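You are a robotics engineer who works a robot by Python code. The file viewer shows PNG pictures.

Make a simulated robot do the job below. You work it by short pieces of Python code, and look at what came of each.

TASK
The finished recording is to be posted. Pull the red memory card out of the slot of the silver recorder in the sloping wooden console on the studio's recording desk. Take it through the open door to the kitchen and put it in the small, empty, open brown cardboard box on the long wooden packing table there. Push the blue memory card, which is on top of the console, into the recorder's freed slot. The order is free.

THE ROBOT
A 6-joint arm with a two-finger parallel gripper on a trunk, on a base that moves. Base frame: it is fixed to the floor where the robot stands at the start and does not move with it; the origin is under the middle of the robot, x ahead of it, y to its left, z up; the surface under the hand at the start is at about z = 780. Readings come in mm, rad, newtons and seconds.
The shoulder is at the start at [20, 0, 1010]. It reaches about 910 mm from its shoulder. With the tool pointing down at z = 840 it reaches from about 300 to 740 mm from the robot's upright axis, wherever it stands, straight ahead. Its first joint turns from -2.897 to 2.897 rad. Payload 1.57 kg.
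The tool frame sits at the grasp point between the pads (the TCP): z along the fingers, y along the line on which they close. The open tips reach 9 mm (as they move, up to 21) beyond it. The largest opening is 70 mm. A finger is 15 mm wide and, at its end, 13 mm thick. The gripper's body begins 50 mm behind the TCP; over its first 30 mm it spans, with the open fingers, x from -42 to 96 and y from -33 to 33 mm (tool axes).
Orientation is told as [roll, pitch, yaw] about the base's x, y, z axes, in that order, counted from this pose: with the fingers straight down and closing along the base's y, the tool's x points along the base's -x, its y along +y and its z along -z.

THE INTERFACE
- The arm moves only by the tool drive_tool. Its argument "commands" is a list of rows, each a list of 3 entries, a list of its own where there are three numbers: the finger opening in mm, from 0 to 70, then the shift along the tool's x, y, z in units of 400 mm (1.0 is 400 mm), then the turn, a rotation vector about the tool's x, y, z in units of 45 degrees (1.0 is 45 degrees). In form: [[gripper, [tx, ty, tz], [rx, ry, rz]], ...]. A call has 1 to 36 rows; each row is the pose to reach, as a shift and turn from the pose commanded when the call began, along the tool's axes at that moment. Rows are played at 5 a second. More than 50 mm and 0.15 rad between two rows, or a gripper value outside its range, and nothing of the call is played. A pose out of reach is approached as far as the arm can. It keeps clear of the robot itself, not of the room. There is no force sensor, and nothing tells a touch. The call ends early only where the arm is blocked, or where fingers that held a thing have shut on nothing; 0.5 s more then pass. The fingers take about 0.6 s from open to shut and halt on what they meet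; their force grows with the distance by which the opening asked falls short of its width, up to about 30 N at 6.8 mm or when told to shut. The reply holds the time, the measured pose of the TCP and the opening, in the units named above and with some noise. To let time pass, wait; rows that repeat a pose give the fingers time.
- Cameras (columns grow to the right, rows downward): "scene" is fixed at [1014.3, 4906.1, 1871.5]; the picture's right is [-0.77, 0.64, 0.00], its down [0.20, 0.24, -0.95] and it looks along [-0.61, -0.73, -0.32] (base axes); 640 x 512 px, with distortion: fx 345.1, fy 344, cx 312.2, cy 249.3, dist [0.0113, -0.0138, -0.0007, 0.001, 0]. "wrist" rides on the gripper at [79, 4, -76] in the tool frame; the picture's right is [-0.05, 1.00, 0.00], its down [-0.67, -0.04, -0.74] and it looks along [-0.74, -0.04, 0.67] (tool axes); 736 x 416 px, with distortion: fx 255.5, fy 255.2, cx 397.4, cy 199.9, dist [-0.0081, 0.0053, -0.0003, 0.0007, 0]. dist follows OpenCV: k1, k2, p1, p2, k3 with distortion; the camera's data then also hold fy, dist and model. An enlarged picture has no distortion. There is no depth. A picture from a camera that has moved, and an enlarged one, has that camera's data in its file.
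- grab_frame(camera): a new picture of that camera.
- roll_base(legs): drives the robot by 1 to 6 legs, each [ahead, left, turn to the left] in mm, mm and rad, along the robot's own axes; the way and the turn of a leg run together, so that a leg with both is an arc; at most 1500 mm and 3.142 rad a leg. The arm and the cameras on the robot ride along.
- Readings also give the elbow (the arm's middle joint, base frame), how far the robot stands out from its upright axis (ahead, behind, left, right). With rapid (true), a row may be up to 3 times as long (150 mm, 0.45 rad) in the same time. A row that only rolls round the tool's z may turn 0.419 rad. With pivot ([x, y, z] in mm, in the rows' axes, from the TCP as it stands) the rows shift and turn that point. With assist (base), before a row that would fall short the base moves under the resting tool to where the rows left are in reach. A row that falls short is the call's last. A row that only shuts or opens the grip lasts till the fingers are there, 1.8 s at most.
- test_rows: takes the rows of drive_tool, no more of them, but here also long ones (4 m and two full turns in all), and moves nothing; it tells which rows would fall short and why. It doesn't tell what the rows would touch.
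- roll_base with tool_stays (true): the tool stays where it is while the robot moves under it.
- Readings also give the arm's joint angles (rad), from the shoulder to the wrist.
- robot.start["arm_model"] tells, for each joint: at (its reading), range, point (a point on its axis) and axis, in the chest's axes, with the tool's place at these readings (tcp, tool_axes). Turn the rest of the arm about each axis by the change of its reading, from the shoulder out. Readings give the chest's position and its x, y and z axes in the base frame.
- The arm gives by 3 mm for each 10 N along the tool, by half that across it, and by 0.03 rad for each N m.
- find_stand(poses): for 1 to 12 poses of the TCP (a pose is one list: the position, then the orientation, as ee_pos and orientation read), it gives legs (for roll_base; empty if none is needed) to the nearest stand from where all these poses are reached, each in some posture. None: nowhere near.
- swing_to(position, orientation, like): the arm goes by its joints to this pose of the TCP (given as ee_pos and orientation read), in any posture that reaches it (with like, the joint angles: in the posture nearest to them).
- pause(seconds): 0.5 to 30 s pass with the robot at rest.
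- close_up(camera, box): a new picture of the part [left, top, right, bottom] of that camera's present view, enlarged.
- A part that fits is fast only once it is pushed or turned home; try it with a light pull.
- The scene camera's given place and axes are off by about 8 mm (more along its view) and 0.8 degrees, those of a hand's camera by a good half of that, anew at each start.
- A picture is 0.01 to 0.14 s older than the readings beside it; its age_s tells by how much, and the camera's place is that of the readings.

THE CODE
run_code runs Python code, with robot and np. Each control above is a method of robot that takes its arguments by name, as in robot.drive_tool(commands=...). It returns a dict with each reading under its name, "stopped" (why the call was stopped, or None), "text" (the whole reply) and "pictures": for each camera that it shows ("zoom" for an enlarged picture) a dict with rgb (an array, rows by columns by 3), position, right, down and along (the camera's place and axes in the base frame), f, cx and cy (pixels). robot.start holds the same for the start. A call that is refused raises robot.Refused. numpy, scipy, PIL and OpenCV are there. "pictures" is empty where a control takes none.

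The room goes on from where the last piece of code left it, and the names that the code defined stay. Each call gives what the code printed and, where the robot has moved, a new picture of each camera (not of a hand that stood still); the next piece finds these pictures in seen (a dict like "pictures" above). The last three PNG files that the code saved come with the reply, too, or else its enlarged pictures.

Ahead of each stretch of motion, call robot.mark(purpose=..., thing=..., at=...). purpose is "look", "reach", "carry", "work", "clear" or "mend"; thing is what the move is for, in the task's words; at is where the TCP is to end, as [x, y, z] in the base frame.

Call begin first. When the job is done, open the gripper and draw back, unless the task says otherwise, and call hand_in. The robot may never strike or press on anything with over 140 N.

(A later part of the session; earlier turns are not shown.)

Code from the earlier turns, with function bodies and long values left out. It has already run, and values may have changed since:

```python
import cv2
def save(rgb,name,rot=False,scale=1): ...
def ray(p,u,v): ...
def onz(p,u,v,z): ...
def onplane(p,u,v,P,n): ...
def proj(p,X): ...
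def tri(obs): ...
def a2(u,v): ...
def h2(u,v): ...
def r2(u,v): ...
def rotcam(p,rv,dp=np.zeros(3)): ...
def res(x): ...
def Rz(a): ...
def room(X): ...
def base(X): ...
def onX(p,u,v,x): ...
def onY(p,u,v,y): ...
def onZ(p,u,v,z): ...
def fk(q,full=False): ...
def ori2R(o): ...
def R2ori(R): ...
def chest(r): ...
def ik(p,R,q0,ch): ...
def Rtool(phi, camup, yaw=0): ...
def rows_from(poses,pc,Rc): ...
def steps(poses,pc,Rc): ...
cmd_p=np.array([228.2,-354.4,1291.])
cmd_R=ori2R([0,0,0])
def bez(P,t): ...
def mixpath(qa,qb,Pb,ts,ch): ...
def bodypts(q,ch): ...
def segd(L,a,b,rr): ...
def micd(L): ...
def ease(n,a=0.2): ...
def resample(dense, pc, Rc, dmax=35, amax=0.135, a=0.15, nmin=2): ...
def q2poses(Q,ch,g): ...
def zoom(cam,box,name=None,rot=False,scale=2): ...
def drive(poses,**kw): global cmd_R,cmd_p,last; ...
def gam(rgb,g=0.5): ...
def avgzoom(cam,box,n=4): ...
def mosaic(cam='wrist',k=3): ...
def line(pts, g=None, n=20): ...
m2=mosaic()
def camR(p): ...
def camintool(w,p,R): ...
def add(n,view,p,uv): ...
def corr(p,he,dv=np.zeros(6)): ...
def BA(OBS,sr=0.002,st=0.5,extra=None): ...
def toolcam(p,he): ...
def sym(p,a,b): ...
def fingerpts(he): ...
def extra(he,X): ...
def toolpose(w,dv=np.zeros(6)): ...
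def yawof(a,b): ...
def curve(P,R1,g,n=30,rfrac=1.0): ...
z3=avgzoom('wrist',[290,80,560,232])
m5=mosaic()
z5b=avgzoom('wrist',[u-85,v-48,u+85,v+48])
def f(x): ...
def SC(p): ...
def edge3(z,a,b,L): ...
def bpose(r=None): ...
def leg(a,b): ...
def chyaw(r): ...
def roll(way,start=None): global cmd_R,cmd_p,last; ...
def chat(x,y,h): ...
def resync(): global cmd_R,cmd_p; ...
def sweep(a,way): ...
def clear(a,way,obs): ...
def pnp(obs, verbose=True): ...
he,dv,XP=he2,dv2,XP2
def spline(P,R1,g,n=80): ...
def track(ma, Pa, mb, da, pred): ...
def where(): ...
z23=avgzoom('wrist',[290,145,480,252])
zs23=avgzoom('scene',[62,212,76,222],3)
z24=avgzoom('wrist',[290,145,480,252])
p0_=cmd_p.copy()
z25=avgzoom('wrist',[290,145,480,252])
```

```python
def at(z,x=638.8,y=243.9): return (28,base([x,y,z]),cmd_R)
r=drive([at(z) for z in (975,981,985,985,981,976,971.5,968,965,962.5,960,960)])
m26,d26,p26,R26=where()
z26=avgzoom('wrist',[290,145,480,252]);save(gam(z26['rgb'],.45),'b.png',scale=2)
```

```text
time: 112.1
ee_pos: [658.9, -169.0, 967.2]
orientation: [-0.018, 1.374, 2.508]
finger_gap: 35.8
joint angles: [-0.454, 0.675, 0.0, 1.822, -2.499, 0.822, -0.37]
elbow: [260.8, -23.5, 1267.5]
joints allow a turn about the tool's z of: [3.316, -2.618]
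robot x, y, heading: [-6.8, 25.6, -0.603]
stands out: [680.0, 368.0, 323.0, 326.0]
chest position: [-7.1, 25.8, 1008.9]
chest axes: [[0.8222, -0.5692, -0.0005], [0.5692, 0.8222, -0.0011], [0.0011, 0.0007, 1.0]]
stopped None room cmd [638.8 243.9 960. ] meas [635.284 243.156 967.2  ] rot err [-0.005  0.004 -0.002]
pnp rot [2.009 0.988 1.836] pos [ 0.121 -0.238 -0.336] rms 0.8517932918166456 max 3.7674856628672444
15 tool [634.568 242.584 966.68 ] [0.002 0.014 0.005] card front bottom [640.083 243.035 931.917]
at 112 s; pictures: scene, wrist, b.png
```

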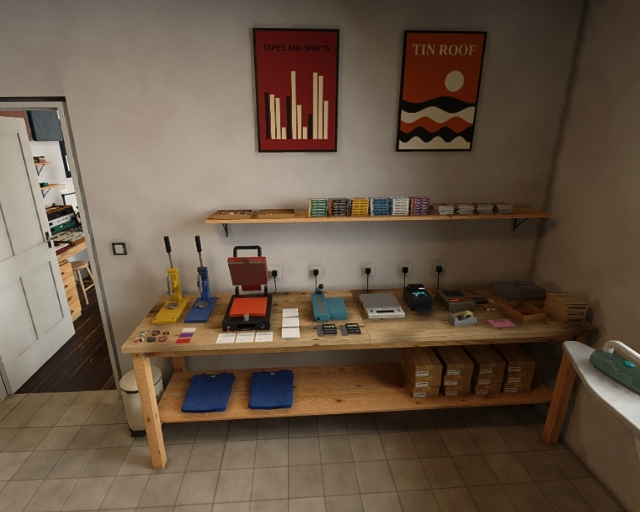

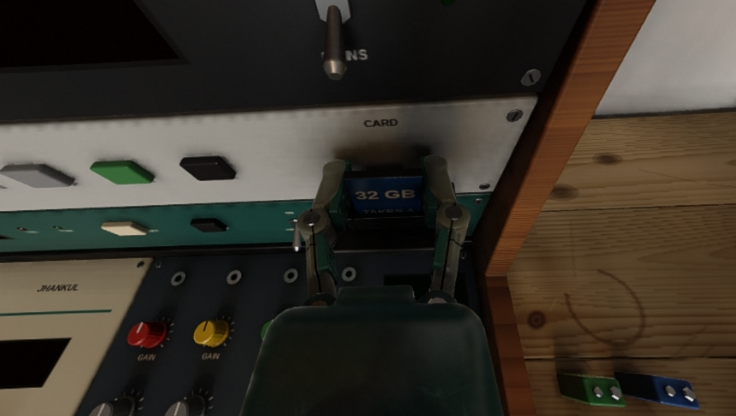

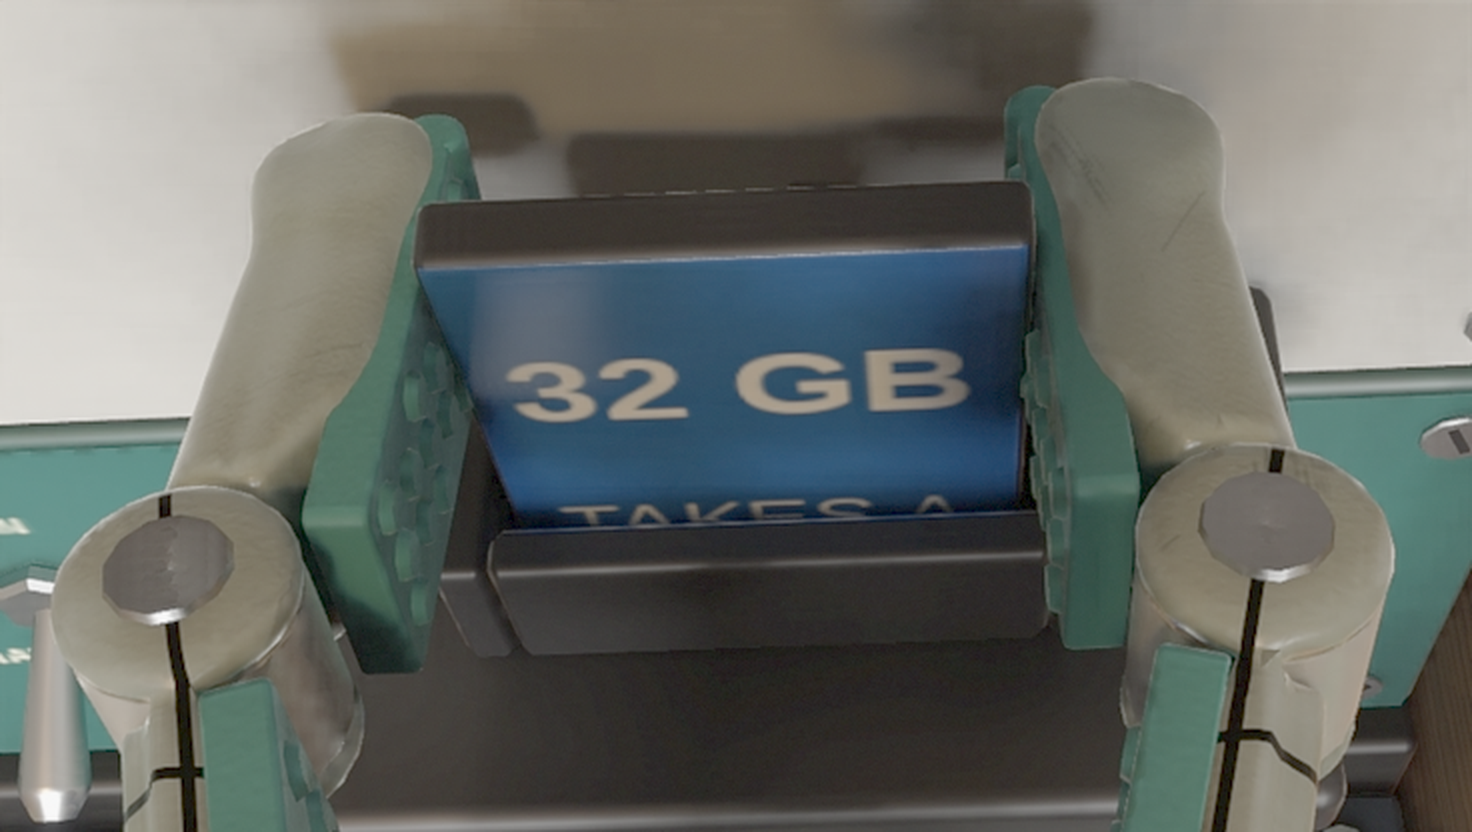

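```python
def enh(z,box,hi):
    a=cv2.GaussianBlur(np.asarray(z['rgb']).mean(2).astype(np.float32),(0,0),1.2)[box[1]:box[3],box[0]:box[2]]
    return cv2.cvtColor(cv2.resize((np.clip(a/hi,0,1)**.6*255).astype(np.uint8),None,fx=4,fy=4,interpolation=cv2.INTER_CUBIC),cv2.COLOR_GRAY2RGB)
P5=track(m2,{k:0 for k in ['cs','ds','jack','jack2','cTL','cTR','cBR','cBL','knot','mled','l8','l7','l6','sBR','gTRs','ms','bt1']},m5,dv[2],np.zeros(6));d5=pnp([(m5,n,uv) for n,uv in P5.items()])
for z,d,box,nm in [(z5b,d5,[200,130,550,310],'a.png'),(z3,dv[3],[360,140,540,280],'b.png')]:
    im=enh(z,box,16)
    for zz,col in [(931,(255,0,0)),(934,(0,255,0))]:
        for X in ([646.3,223.7,zz],[646.3,240,zz],[646.3,262.4,zz]):
            uv=(proj(corr(z,he,d),base(X))[0]-box[:2]+.5)*4;cv2.circle(im,(int(uv[0]),int(uv[1])),2,col,-1)
    save(im,nm)
zs26=avgzoom('scene',[62,212,76,222],6);save(gam(zs26['rgb'],.6)[200:320,310:460],'c.png',scale=8)
s26=SC(zs26)
for X in ([640.2,261,974.5],[640.2,225,974.5],[634.8,266.6,945.3],[634.8,219.6,945.3],[634.8,266.6,931]): print(X,(proj(s26,base(X))[0]-[310,200]+.5)*8)
```

```text
pnp rot [-1.66   0.88  -2.011] pos [ 0.819 -0.093 -1.156] rms 0.17278697976560786 max 0.4035776063394678
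[640.2, 261, 974.5] [417.627 265.809]
[640.2, 225, 974.5] [628.713 190.356]
[634.8, 266.6, 945.3] [503.008 561.93 ]
[634.8, 219.6, 945.3] [776.769 460.655]
[634.8, 266.6, 931] [533.482 701.138]
at 112 s; pictures: a.png, b.png, c.png
```

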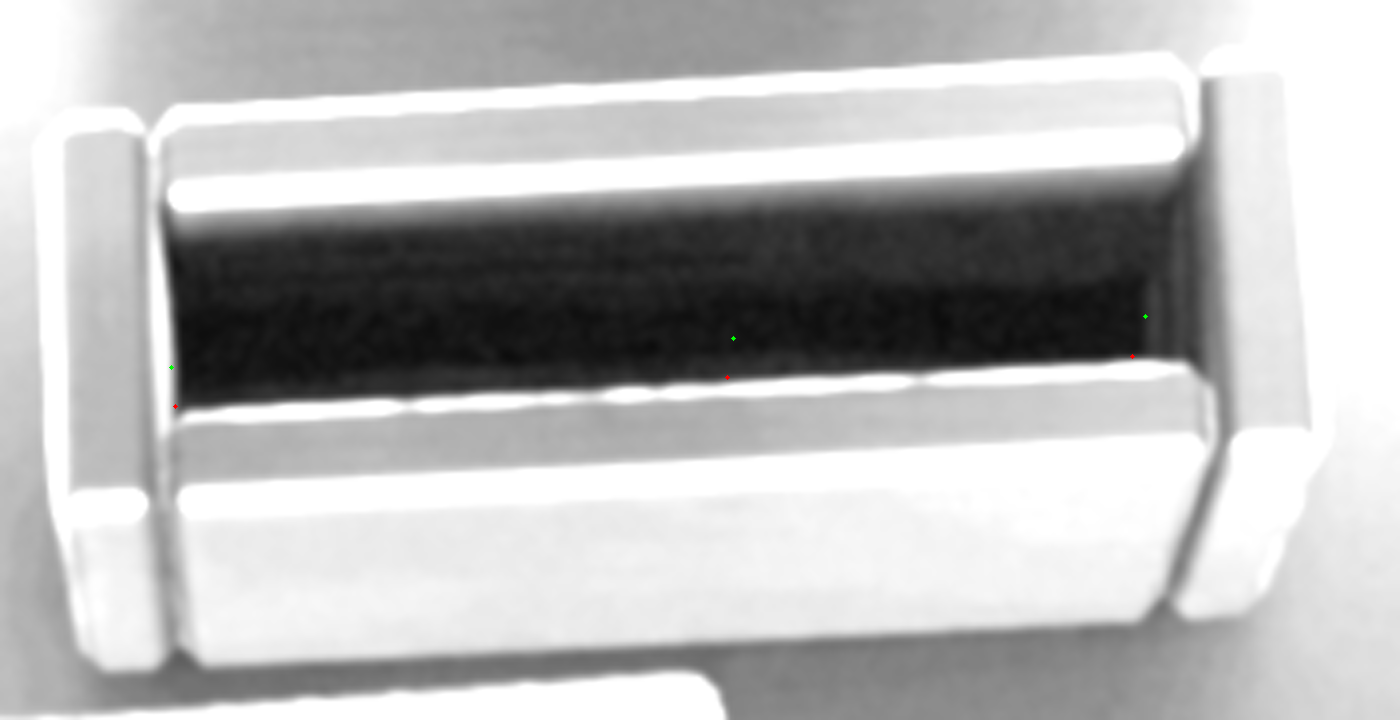

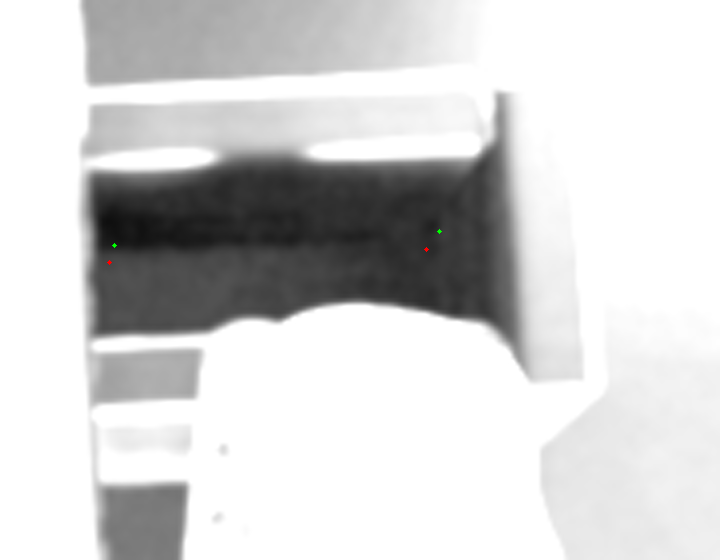

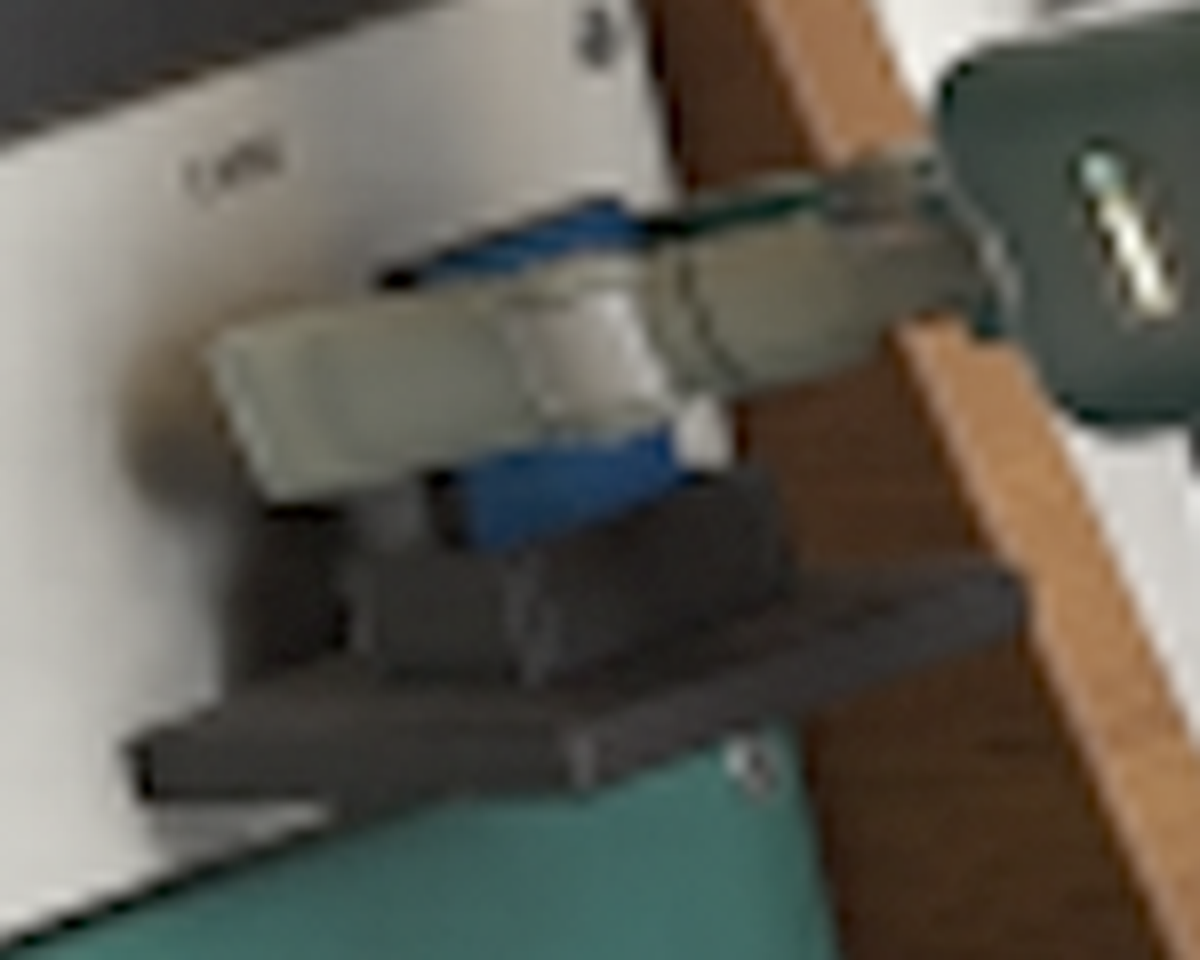

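```python
r=drive([at(z) for z in (964,967.5,969.7,969.7)])
m27,d27,p27,R27=where()
```

```text
time: 113.1
ee_pos: [659.3, -168.5, 968.6]
orientation: [0.003, 1.364, 2.532]
finger_gap: 35.8
joint angles: [-0.454, 0.665, 0.0, 1.822, -2.489, 0.801, -0.386]
elbow: [260.5, -26.3, 1272.5]
joints allow a turn about the tool's z of: [3.316, -2.618]
robot x, y, heading: [-6.7, 25.7, -0.603]
stands out: [680.0, 367.0, 323.0, 326.0]
chest position: [-5.5, 25.5, 1008.7]
chest axes: [[0.8222, -0.5691, -0.0014], [0.5691, 0.8222, -0.0016], [0.002, 0.0005, 1.0]]
stopped None room cmd [638.8 243.9 969.7] meas [635.321 243.795 968.6  ] rot err [-0.002 -0.006 -0.006]
pnp rot [0.185 0.182 1.429] pos [-1.389 -0.521 -1.118] rms 0.742211560539853 max 3.183861168220915
15 tool [635.047 243.087 968.46 ] [0.002 0.002 0.001] card front bottom [640.136 243.395 933.63 ]
at 113 s; pictures: scene, wrist, 366_zoom.png, 367_zoom.png, 368_zoom.png
```

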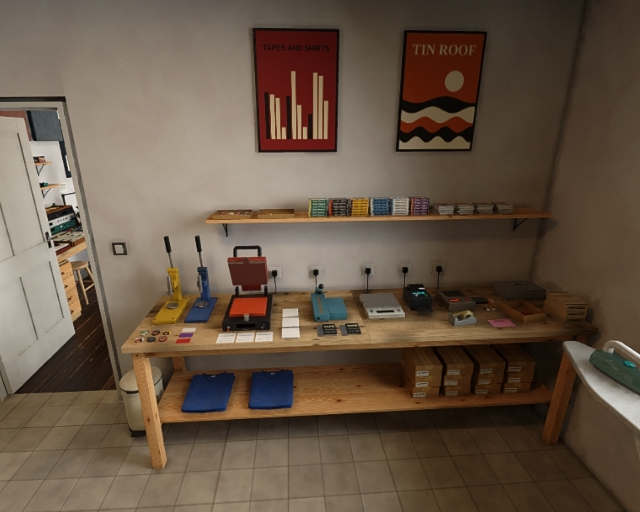

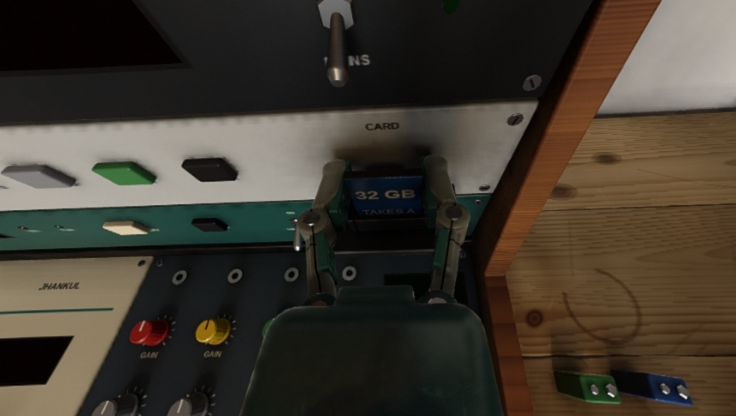

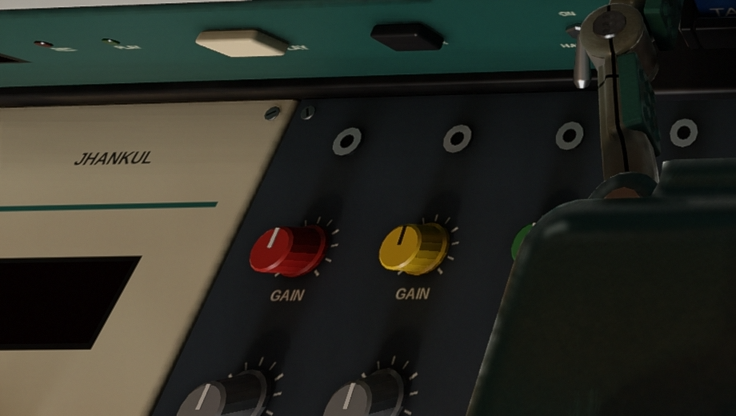

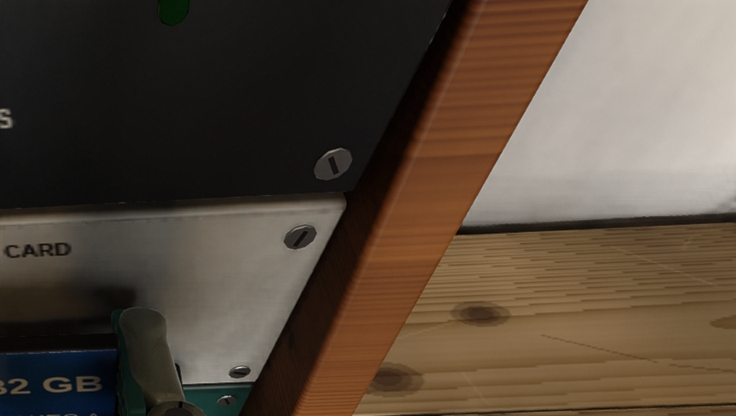

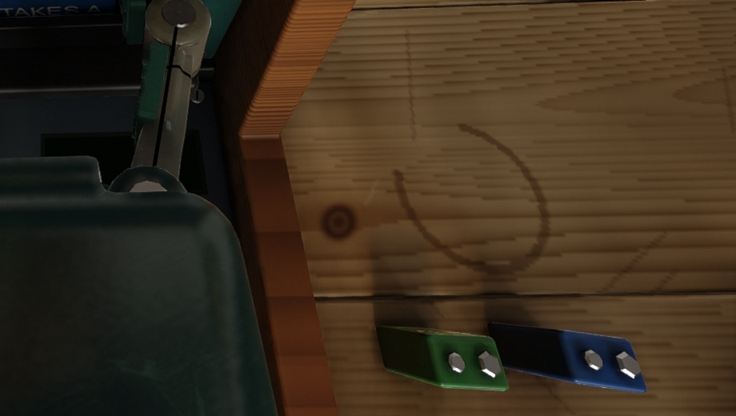

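```python
r=drive([at(z) for z in (967.5,965.5,967.3)])
pE=base([520,250,1010])
robot.mark(purpose='clear',thing='blue memory card',at=[float(x) for x in pE])
poses=[(48,cmd_p,cmd_R),(48,cmd_p,cmd_R)]+resample(curve([cmd_p+base([-55,0,5]),pE],cmd_R,48),cmd_p,cmd_R,dmax=24,a=0.45)
r=drive(poses)
m28=mosaic(k=2);save(gam(m28['rgb'],.6),'a.png')
w28=robot.grab_frame(camera='wrist')['pictures']['wrist'];u,v=proj(corr(w28,he),base([640,243,950]))[0]
z28=avgzoom('wrist',[u-75,v-42,u+75,v+42]);save(gam(z28['rgb'],.5),'b.png',scale=2)
zs28=avgzoom('scene',[62,212,76,222],3);zb28=avgzoom('scene',[470,275,577,360],2)
save(gam(np.hstack([zs28['rgb'],zb28['rgb']]),.6),'c.png',scale=1.2)
```

```text
time: 114.1
ee_pos: [658.7, -169.3, 966.3]
orientation: [-0.007, 1.364, 2.52]
finger_gap: 35.8
joint angles: [-0.452, 0.67, 0.0, 1.82, -2.492, 0.805, -0.38]
elbow: [260.8, -23.4, 1267.6]
joints allow a turn about the tool's z of: [3.316, -2.618]
robot x, y, heading: [-6.7, 25.5, -0.603]
stands out: [681.0, 367.0, 323.0, 326.0]
chest position: [-5.6, 25.4, 1008.7]
chest axes: [[0.8222, -0.5691, -0.0013], [0.5691, 0.8222, -0.0016], [0.002, 0.0006, 1.0]]
stopped None room cmd [638.8 243.9 967.3] meas [635.294 242.795 966.3  ] rot err [-0.004 -0.006 -0.004]
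time: 117.0
ee_pos: [566.2, -95.2, 1008.2]
orientation: [-0.005, 1.362, 2.522]
finger_gap: 48.4
joint angles: [-0.6, 0.396, 0.0, 2.166, -2.356, 0.913, -0.403]
elbow: [186.2, 17.0, 1328.0]
joints allow a turn about the tool's z of: [3.316, -2.618]
robot x, y, heading: [-6.8, 25.6, -0.603]
stands out: [559.0, 368.0, 323.0, 326.0]
chest position: [-5.9, 25.6, 1008.7]
chest axes: [[0.8222, -0.5692, -0.0011], [0.5692, 0.8222, -0.0016], [0.0018, 0.0007, 1.0]]
stopped None room cmd [ 520.  250. 1010.] meas [ 516.978  249.757 1008.2  ] rot err [-0.004 -0.008 -0.004]
at 117 s; pictures: scene, wrist, a.png, b.png, c.png
```

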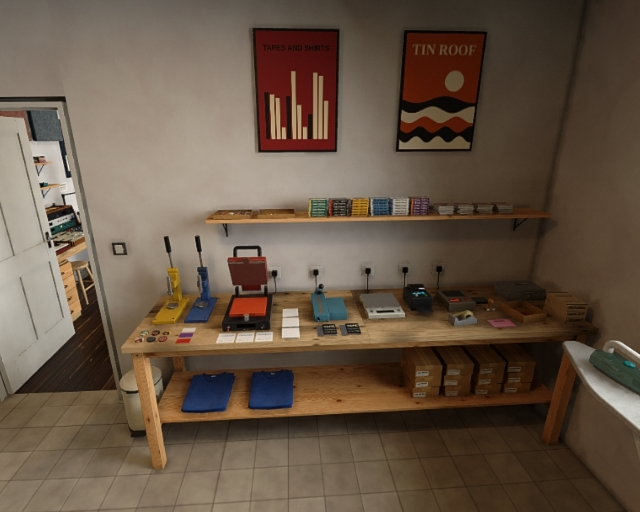

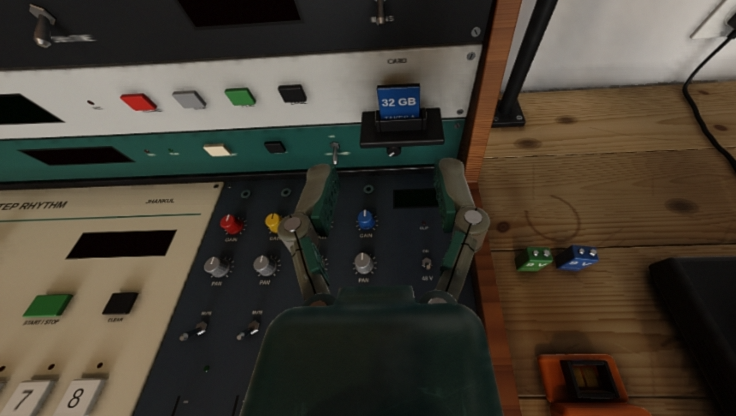

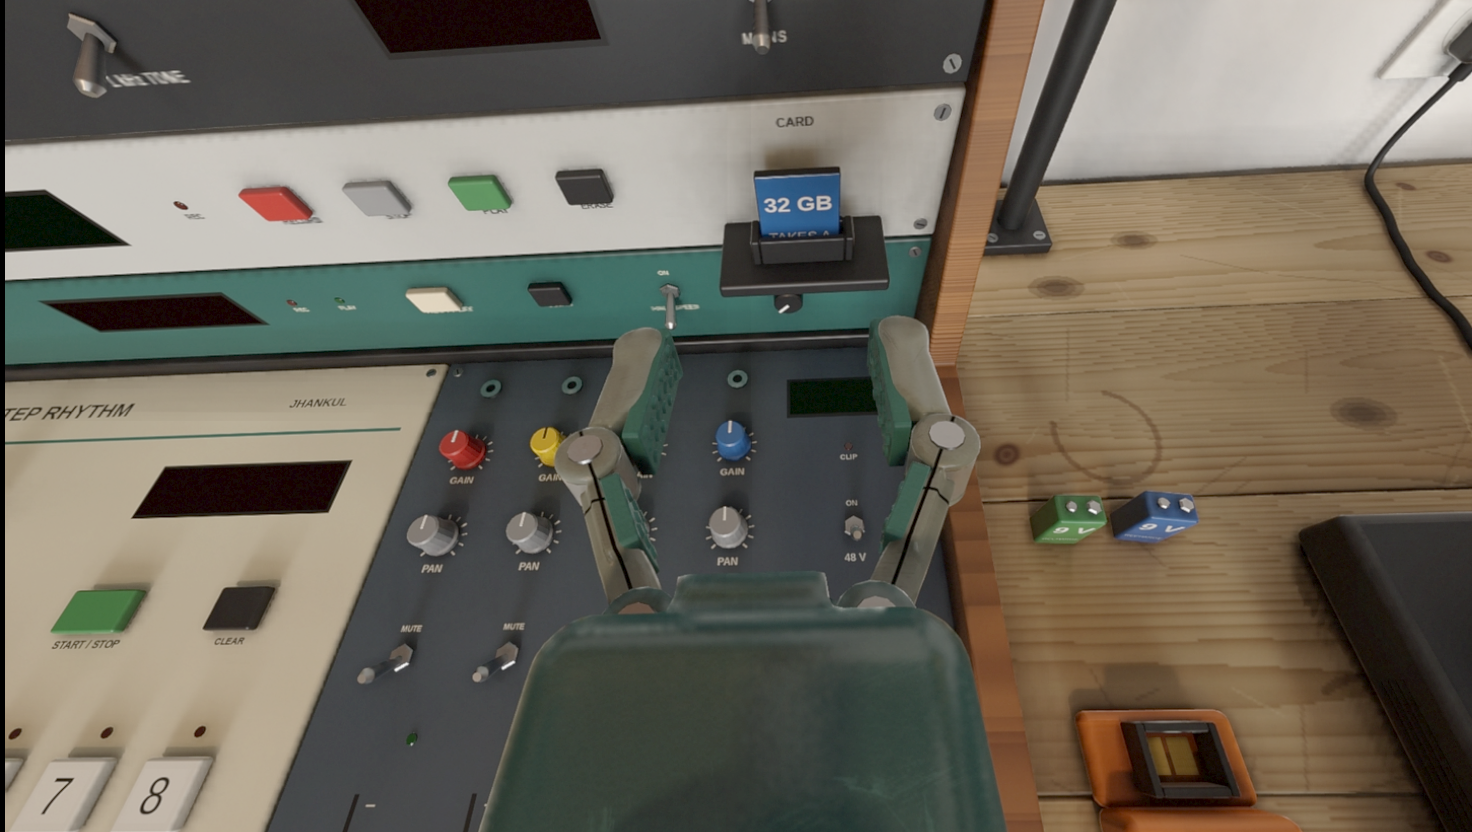

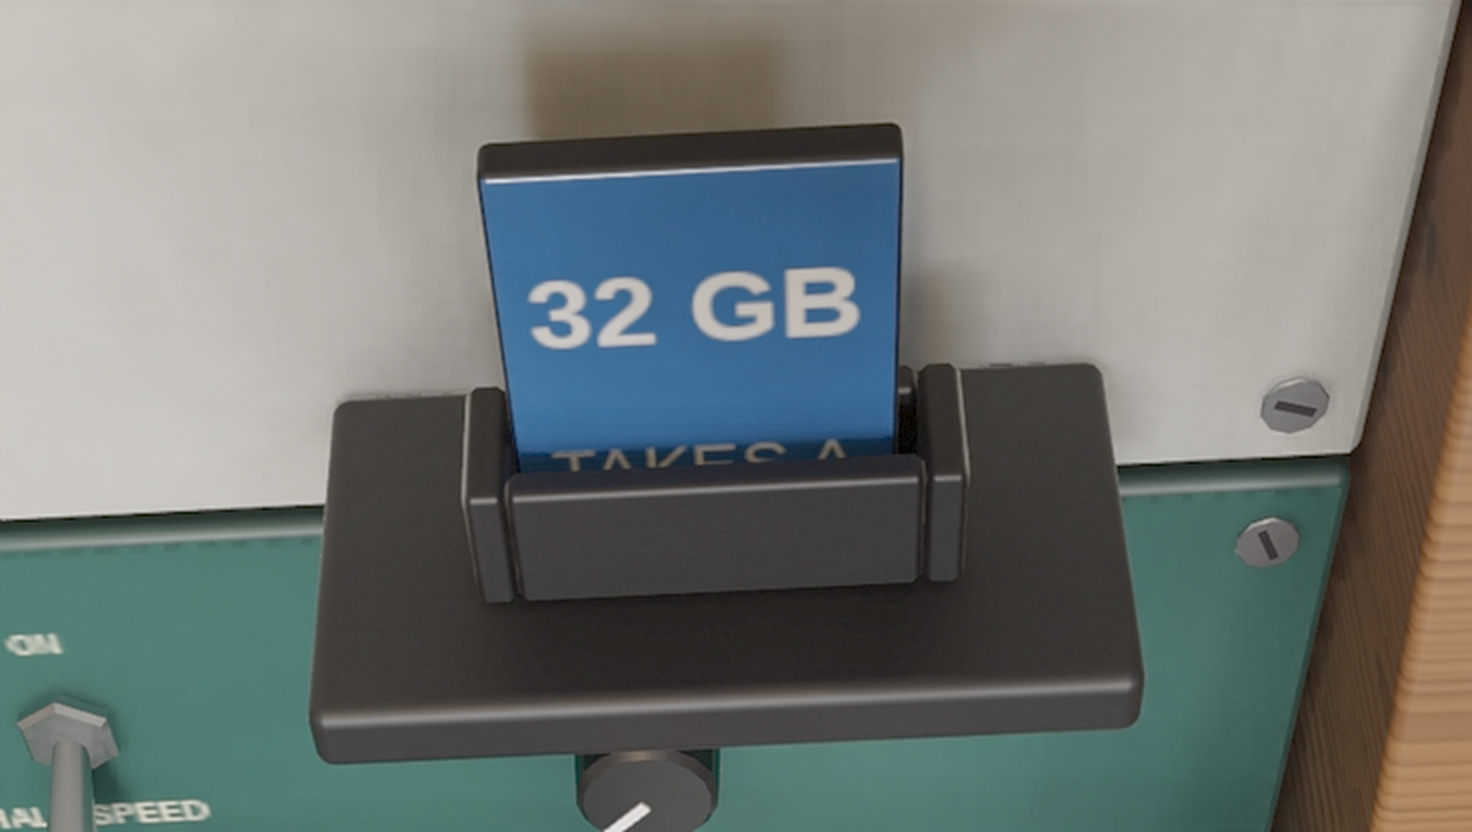

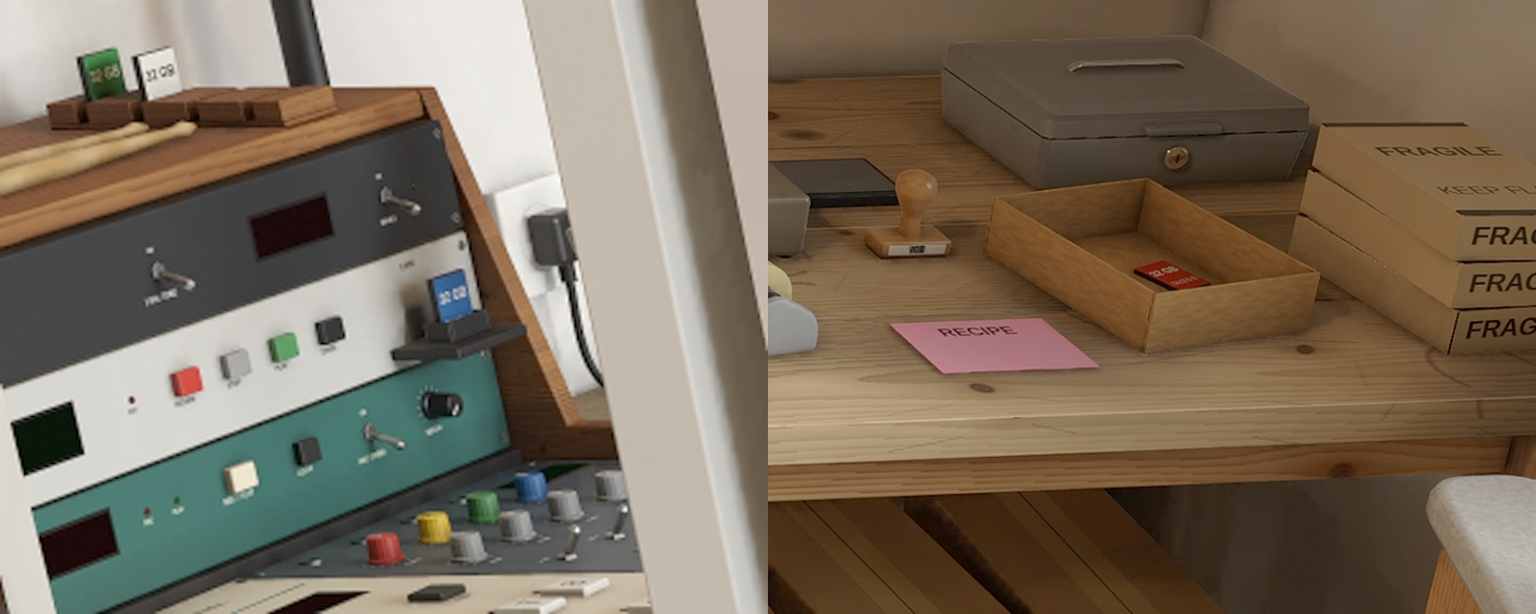

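Request:
hand_in()

```text
Handed in.
```

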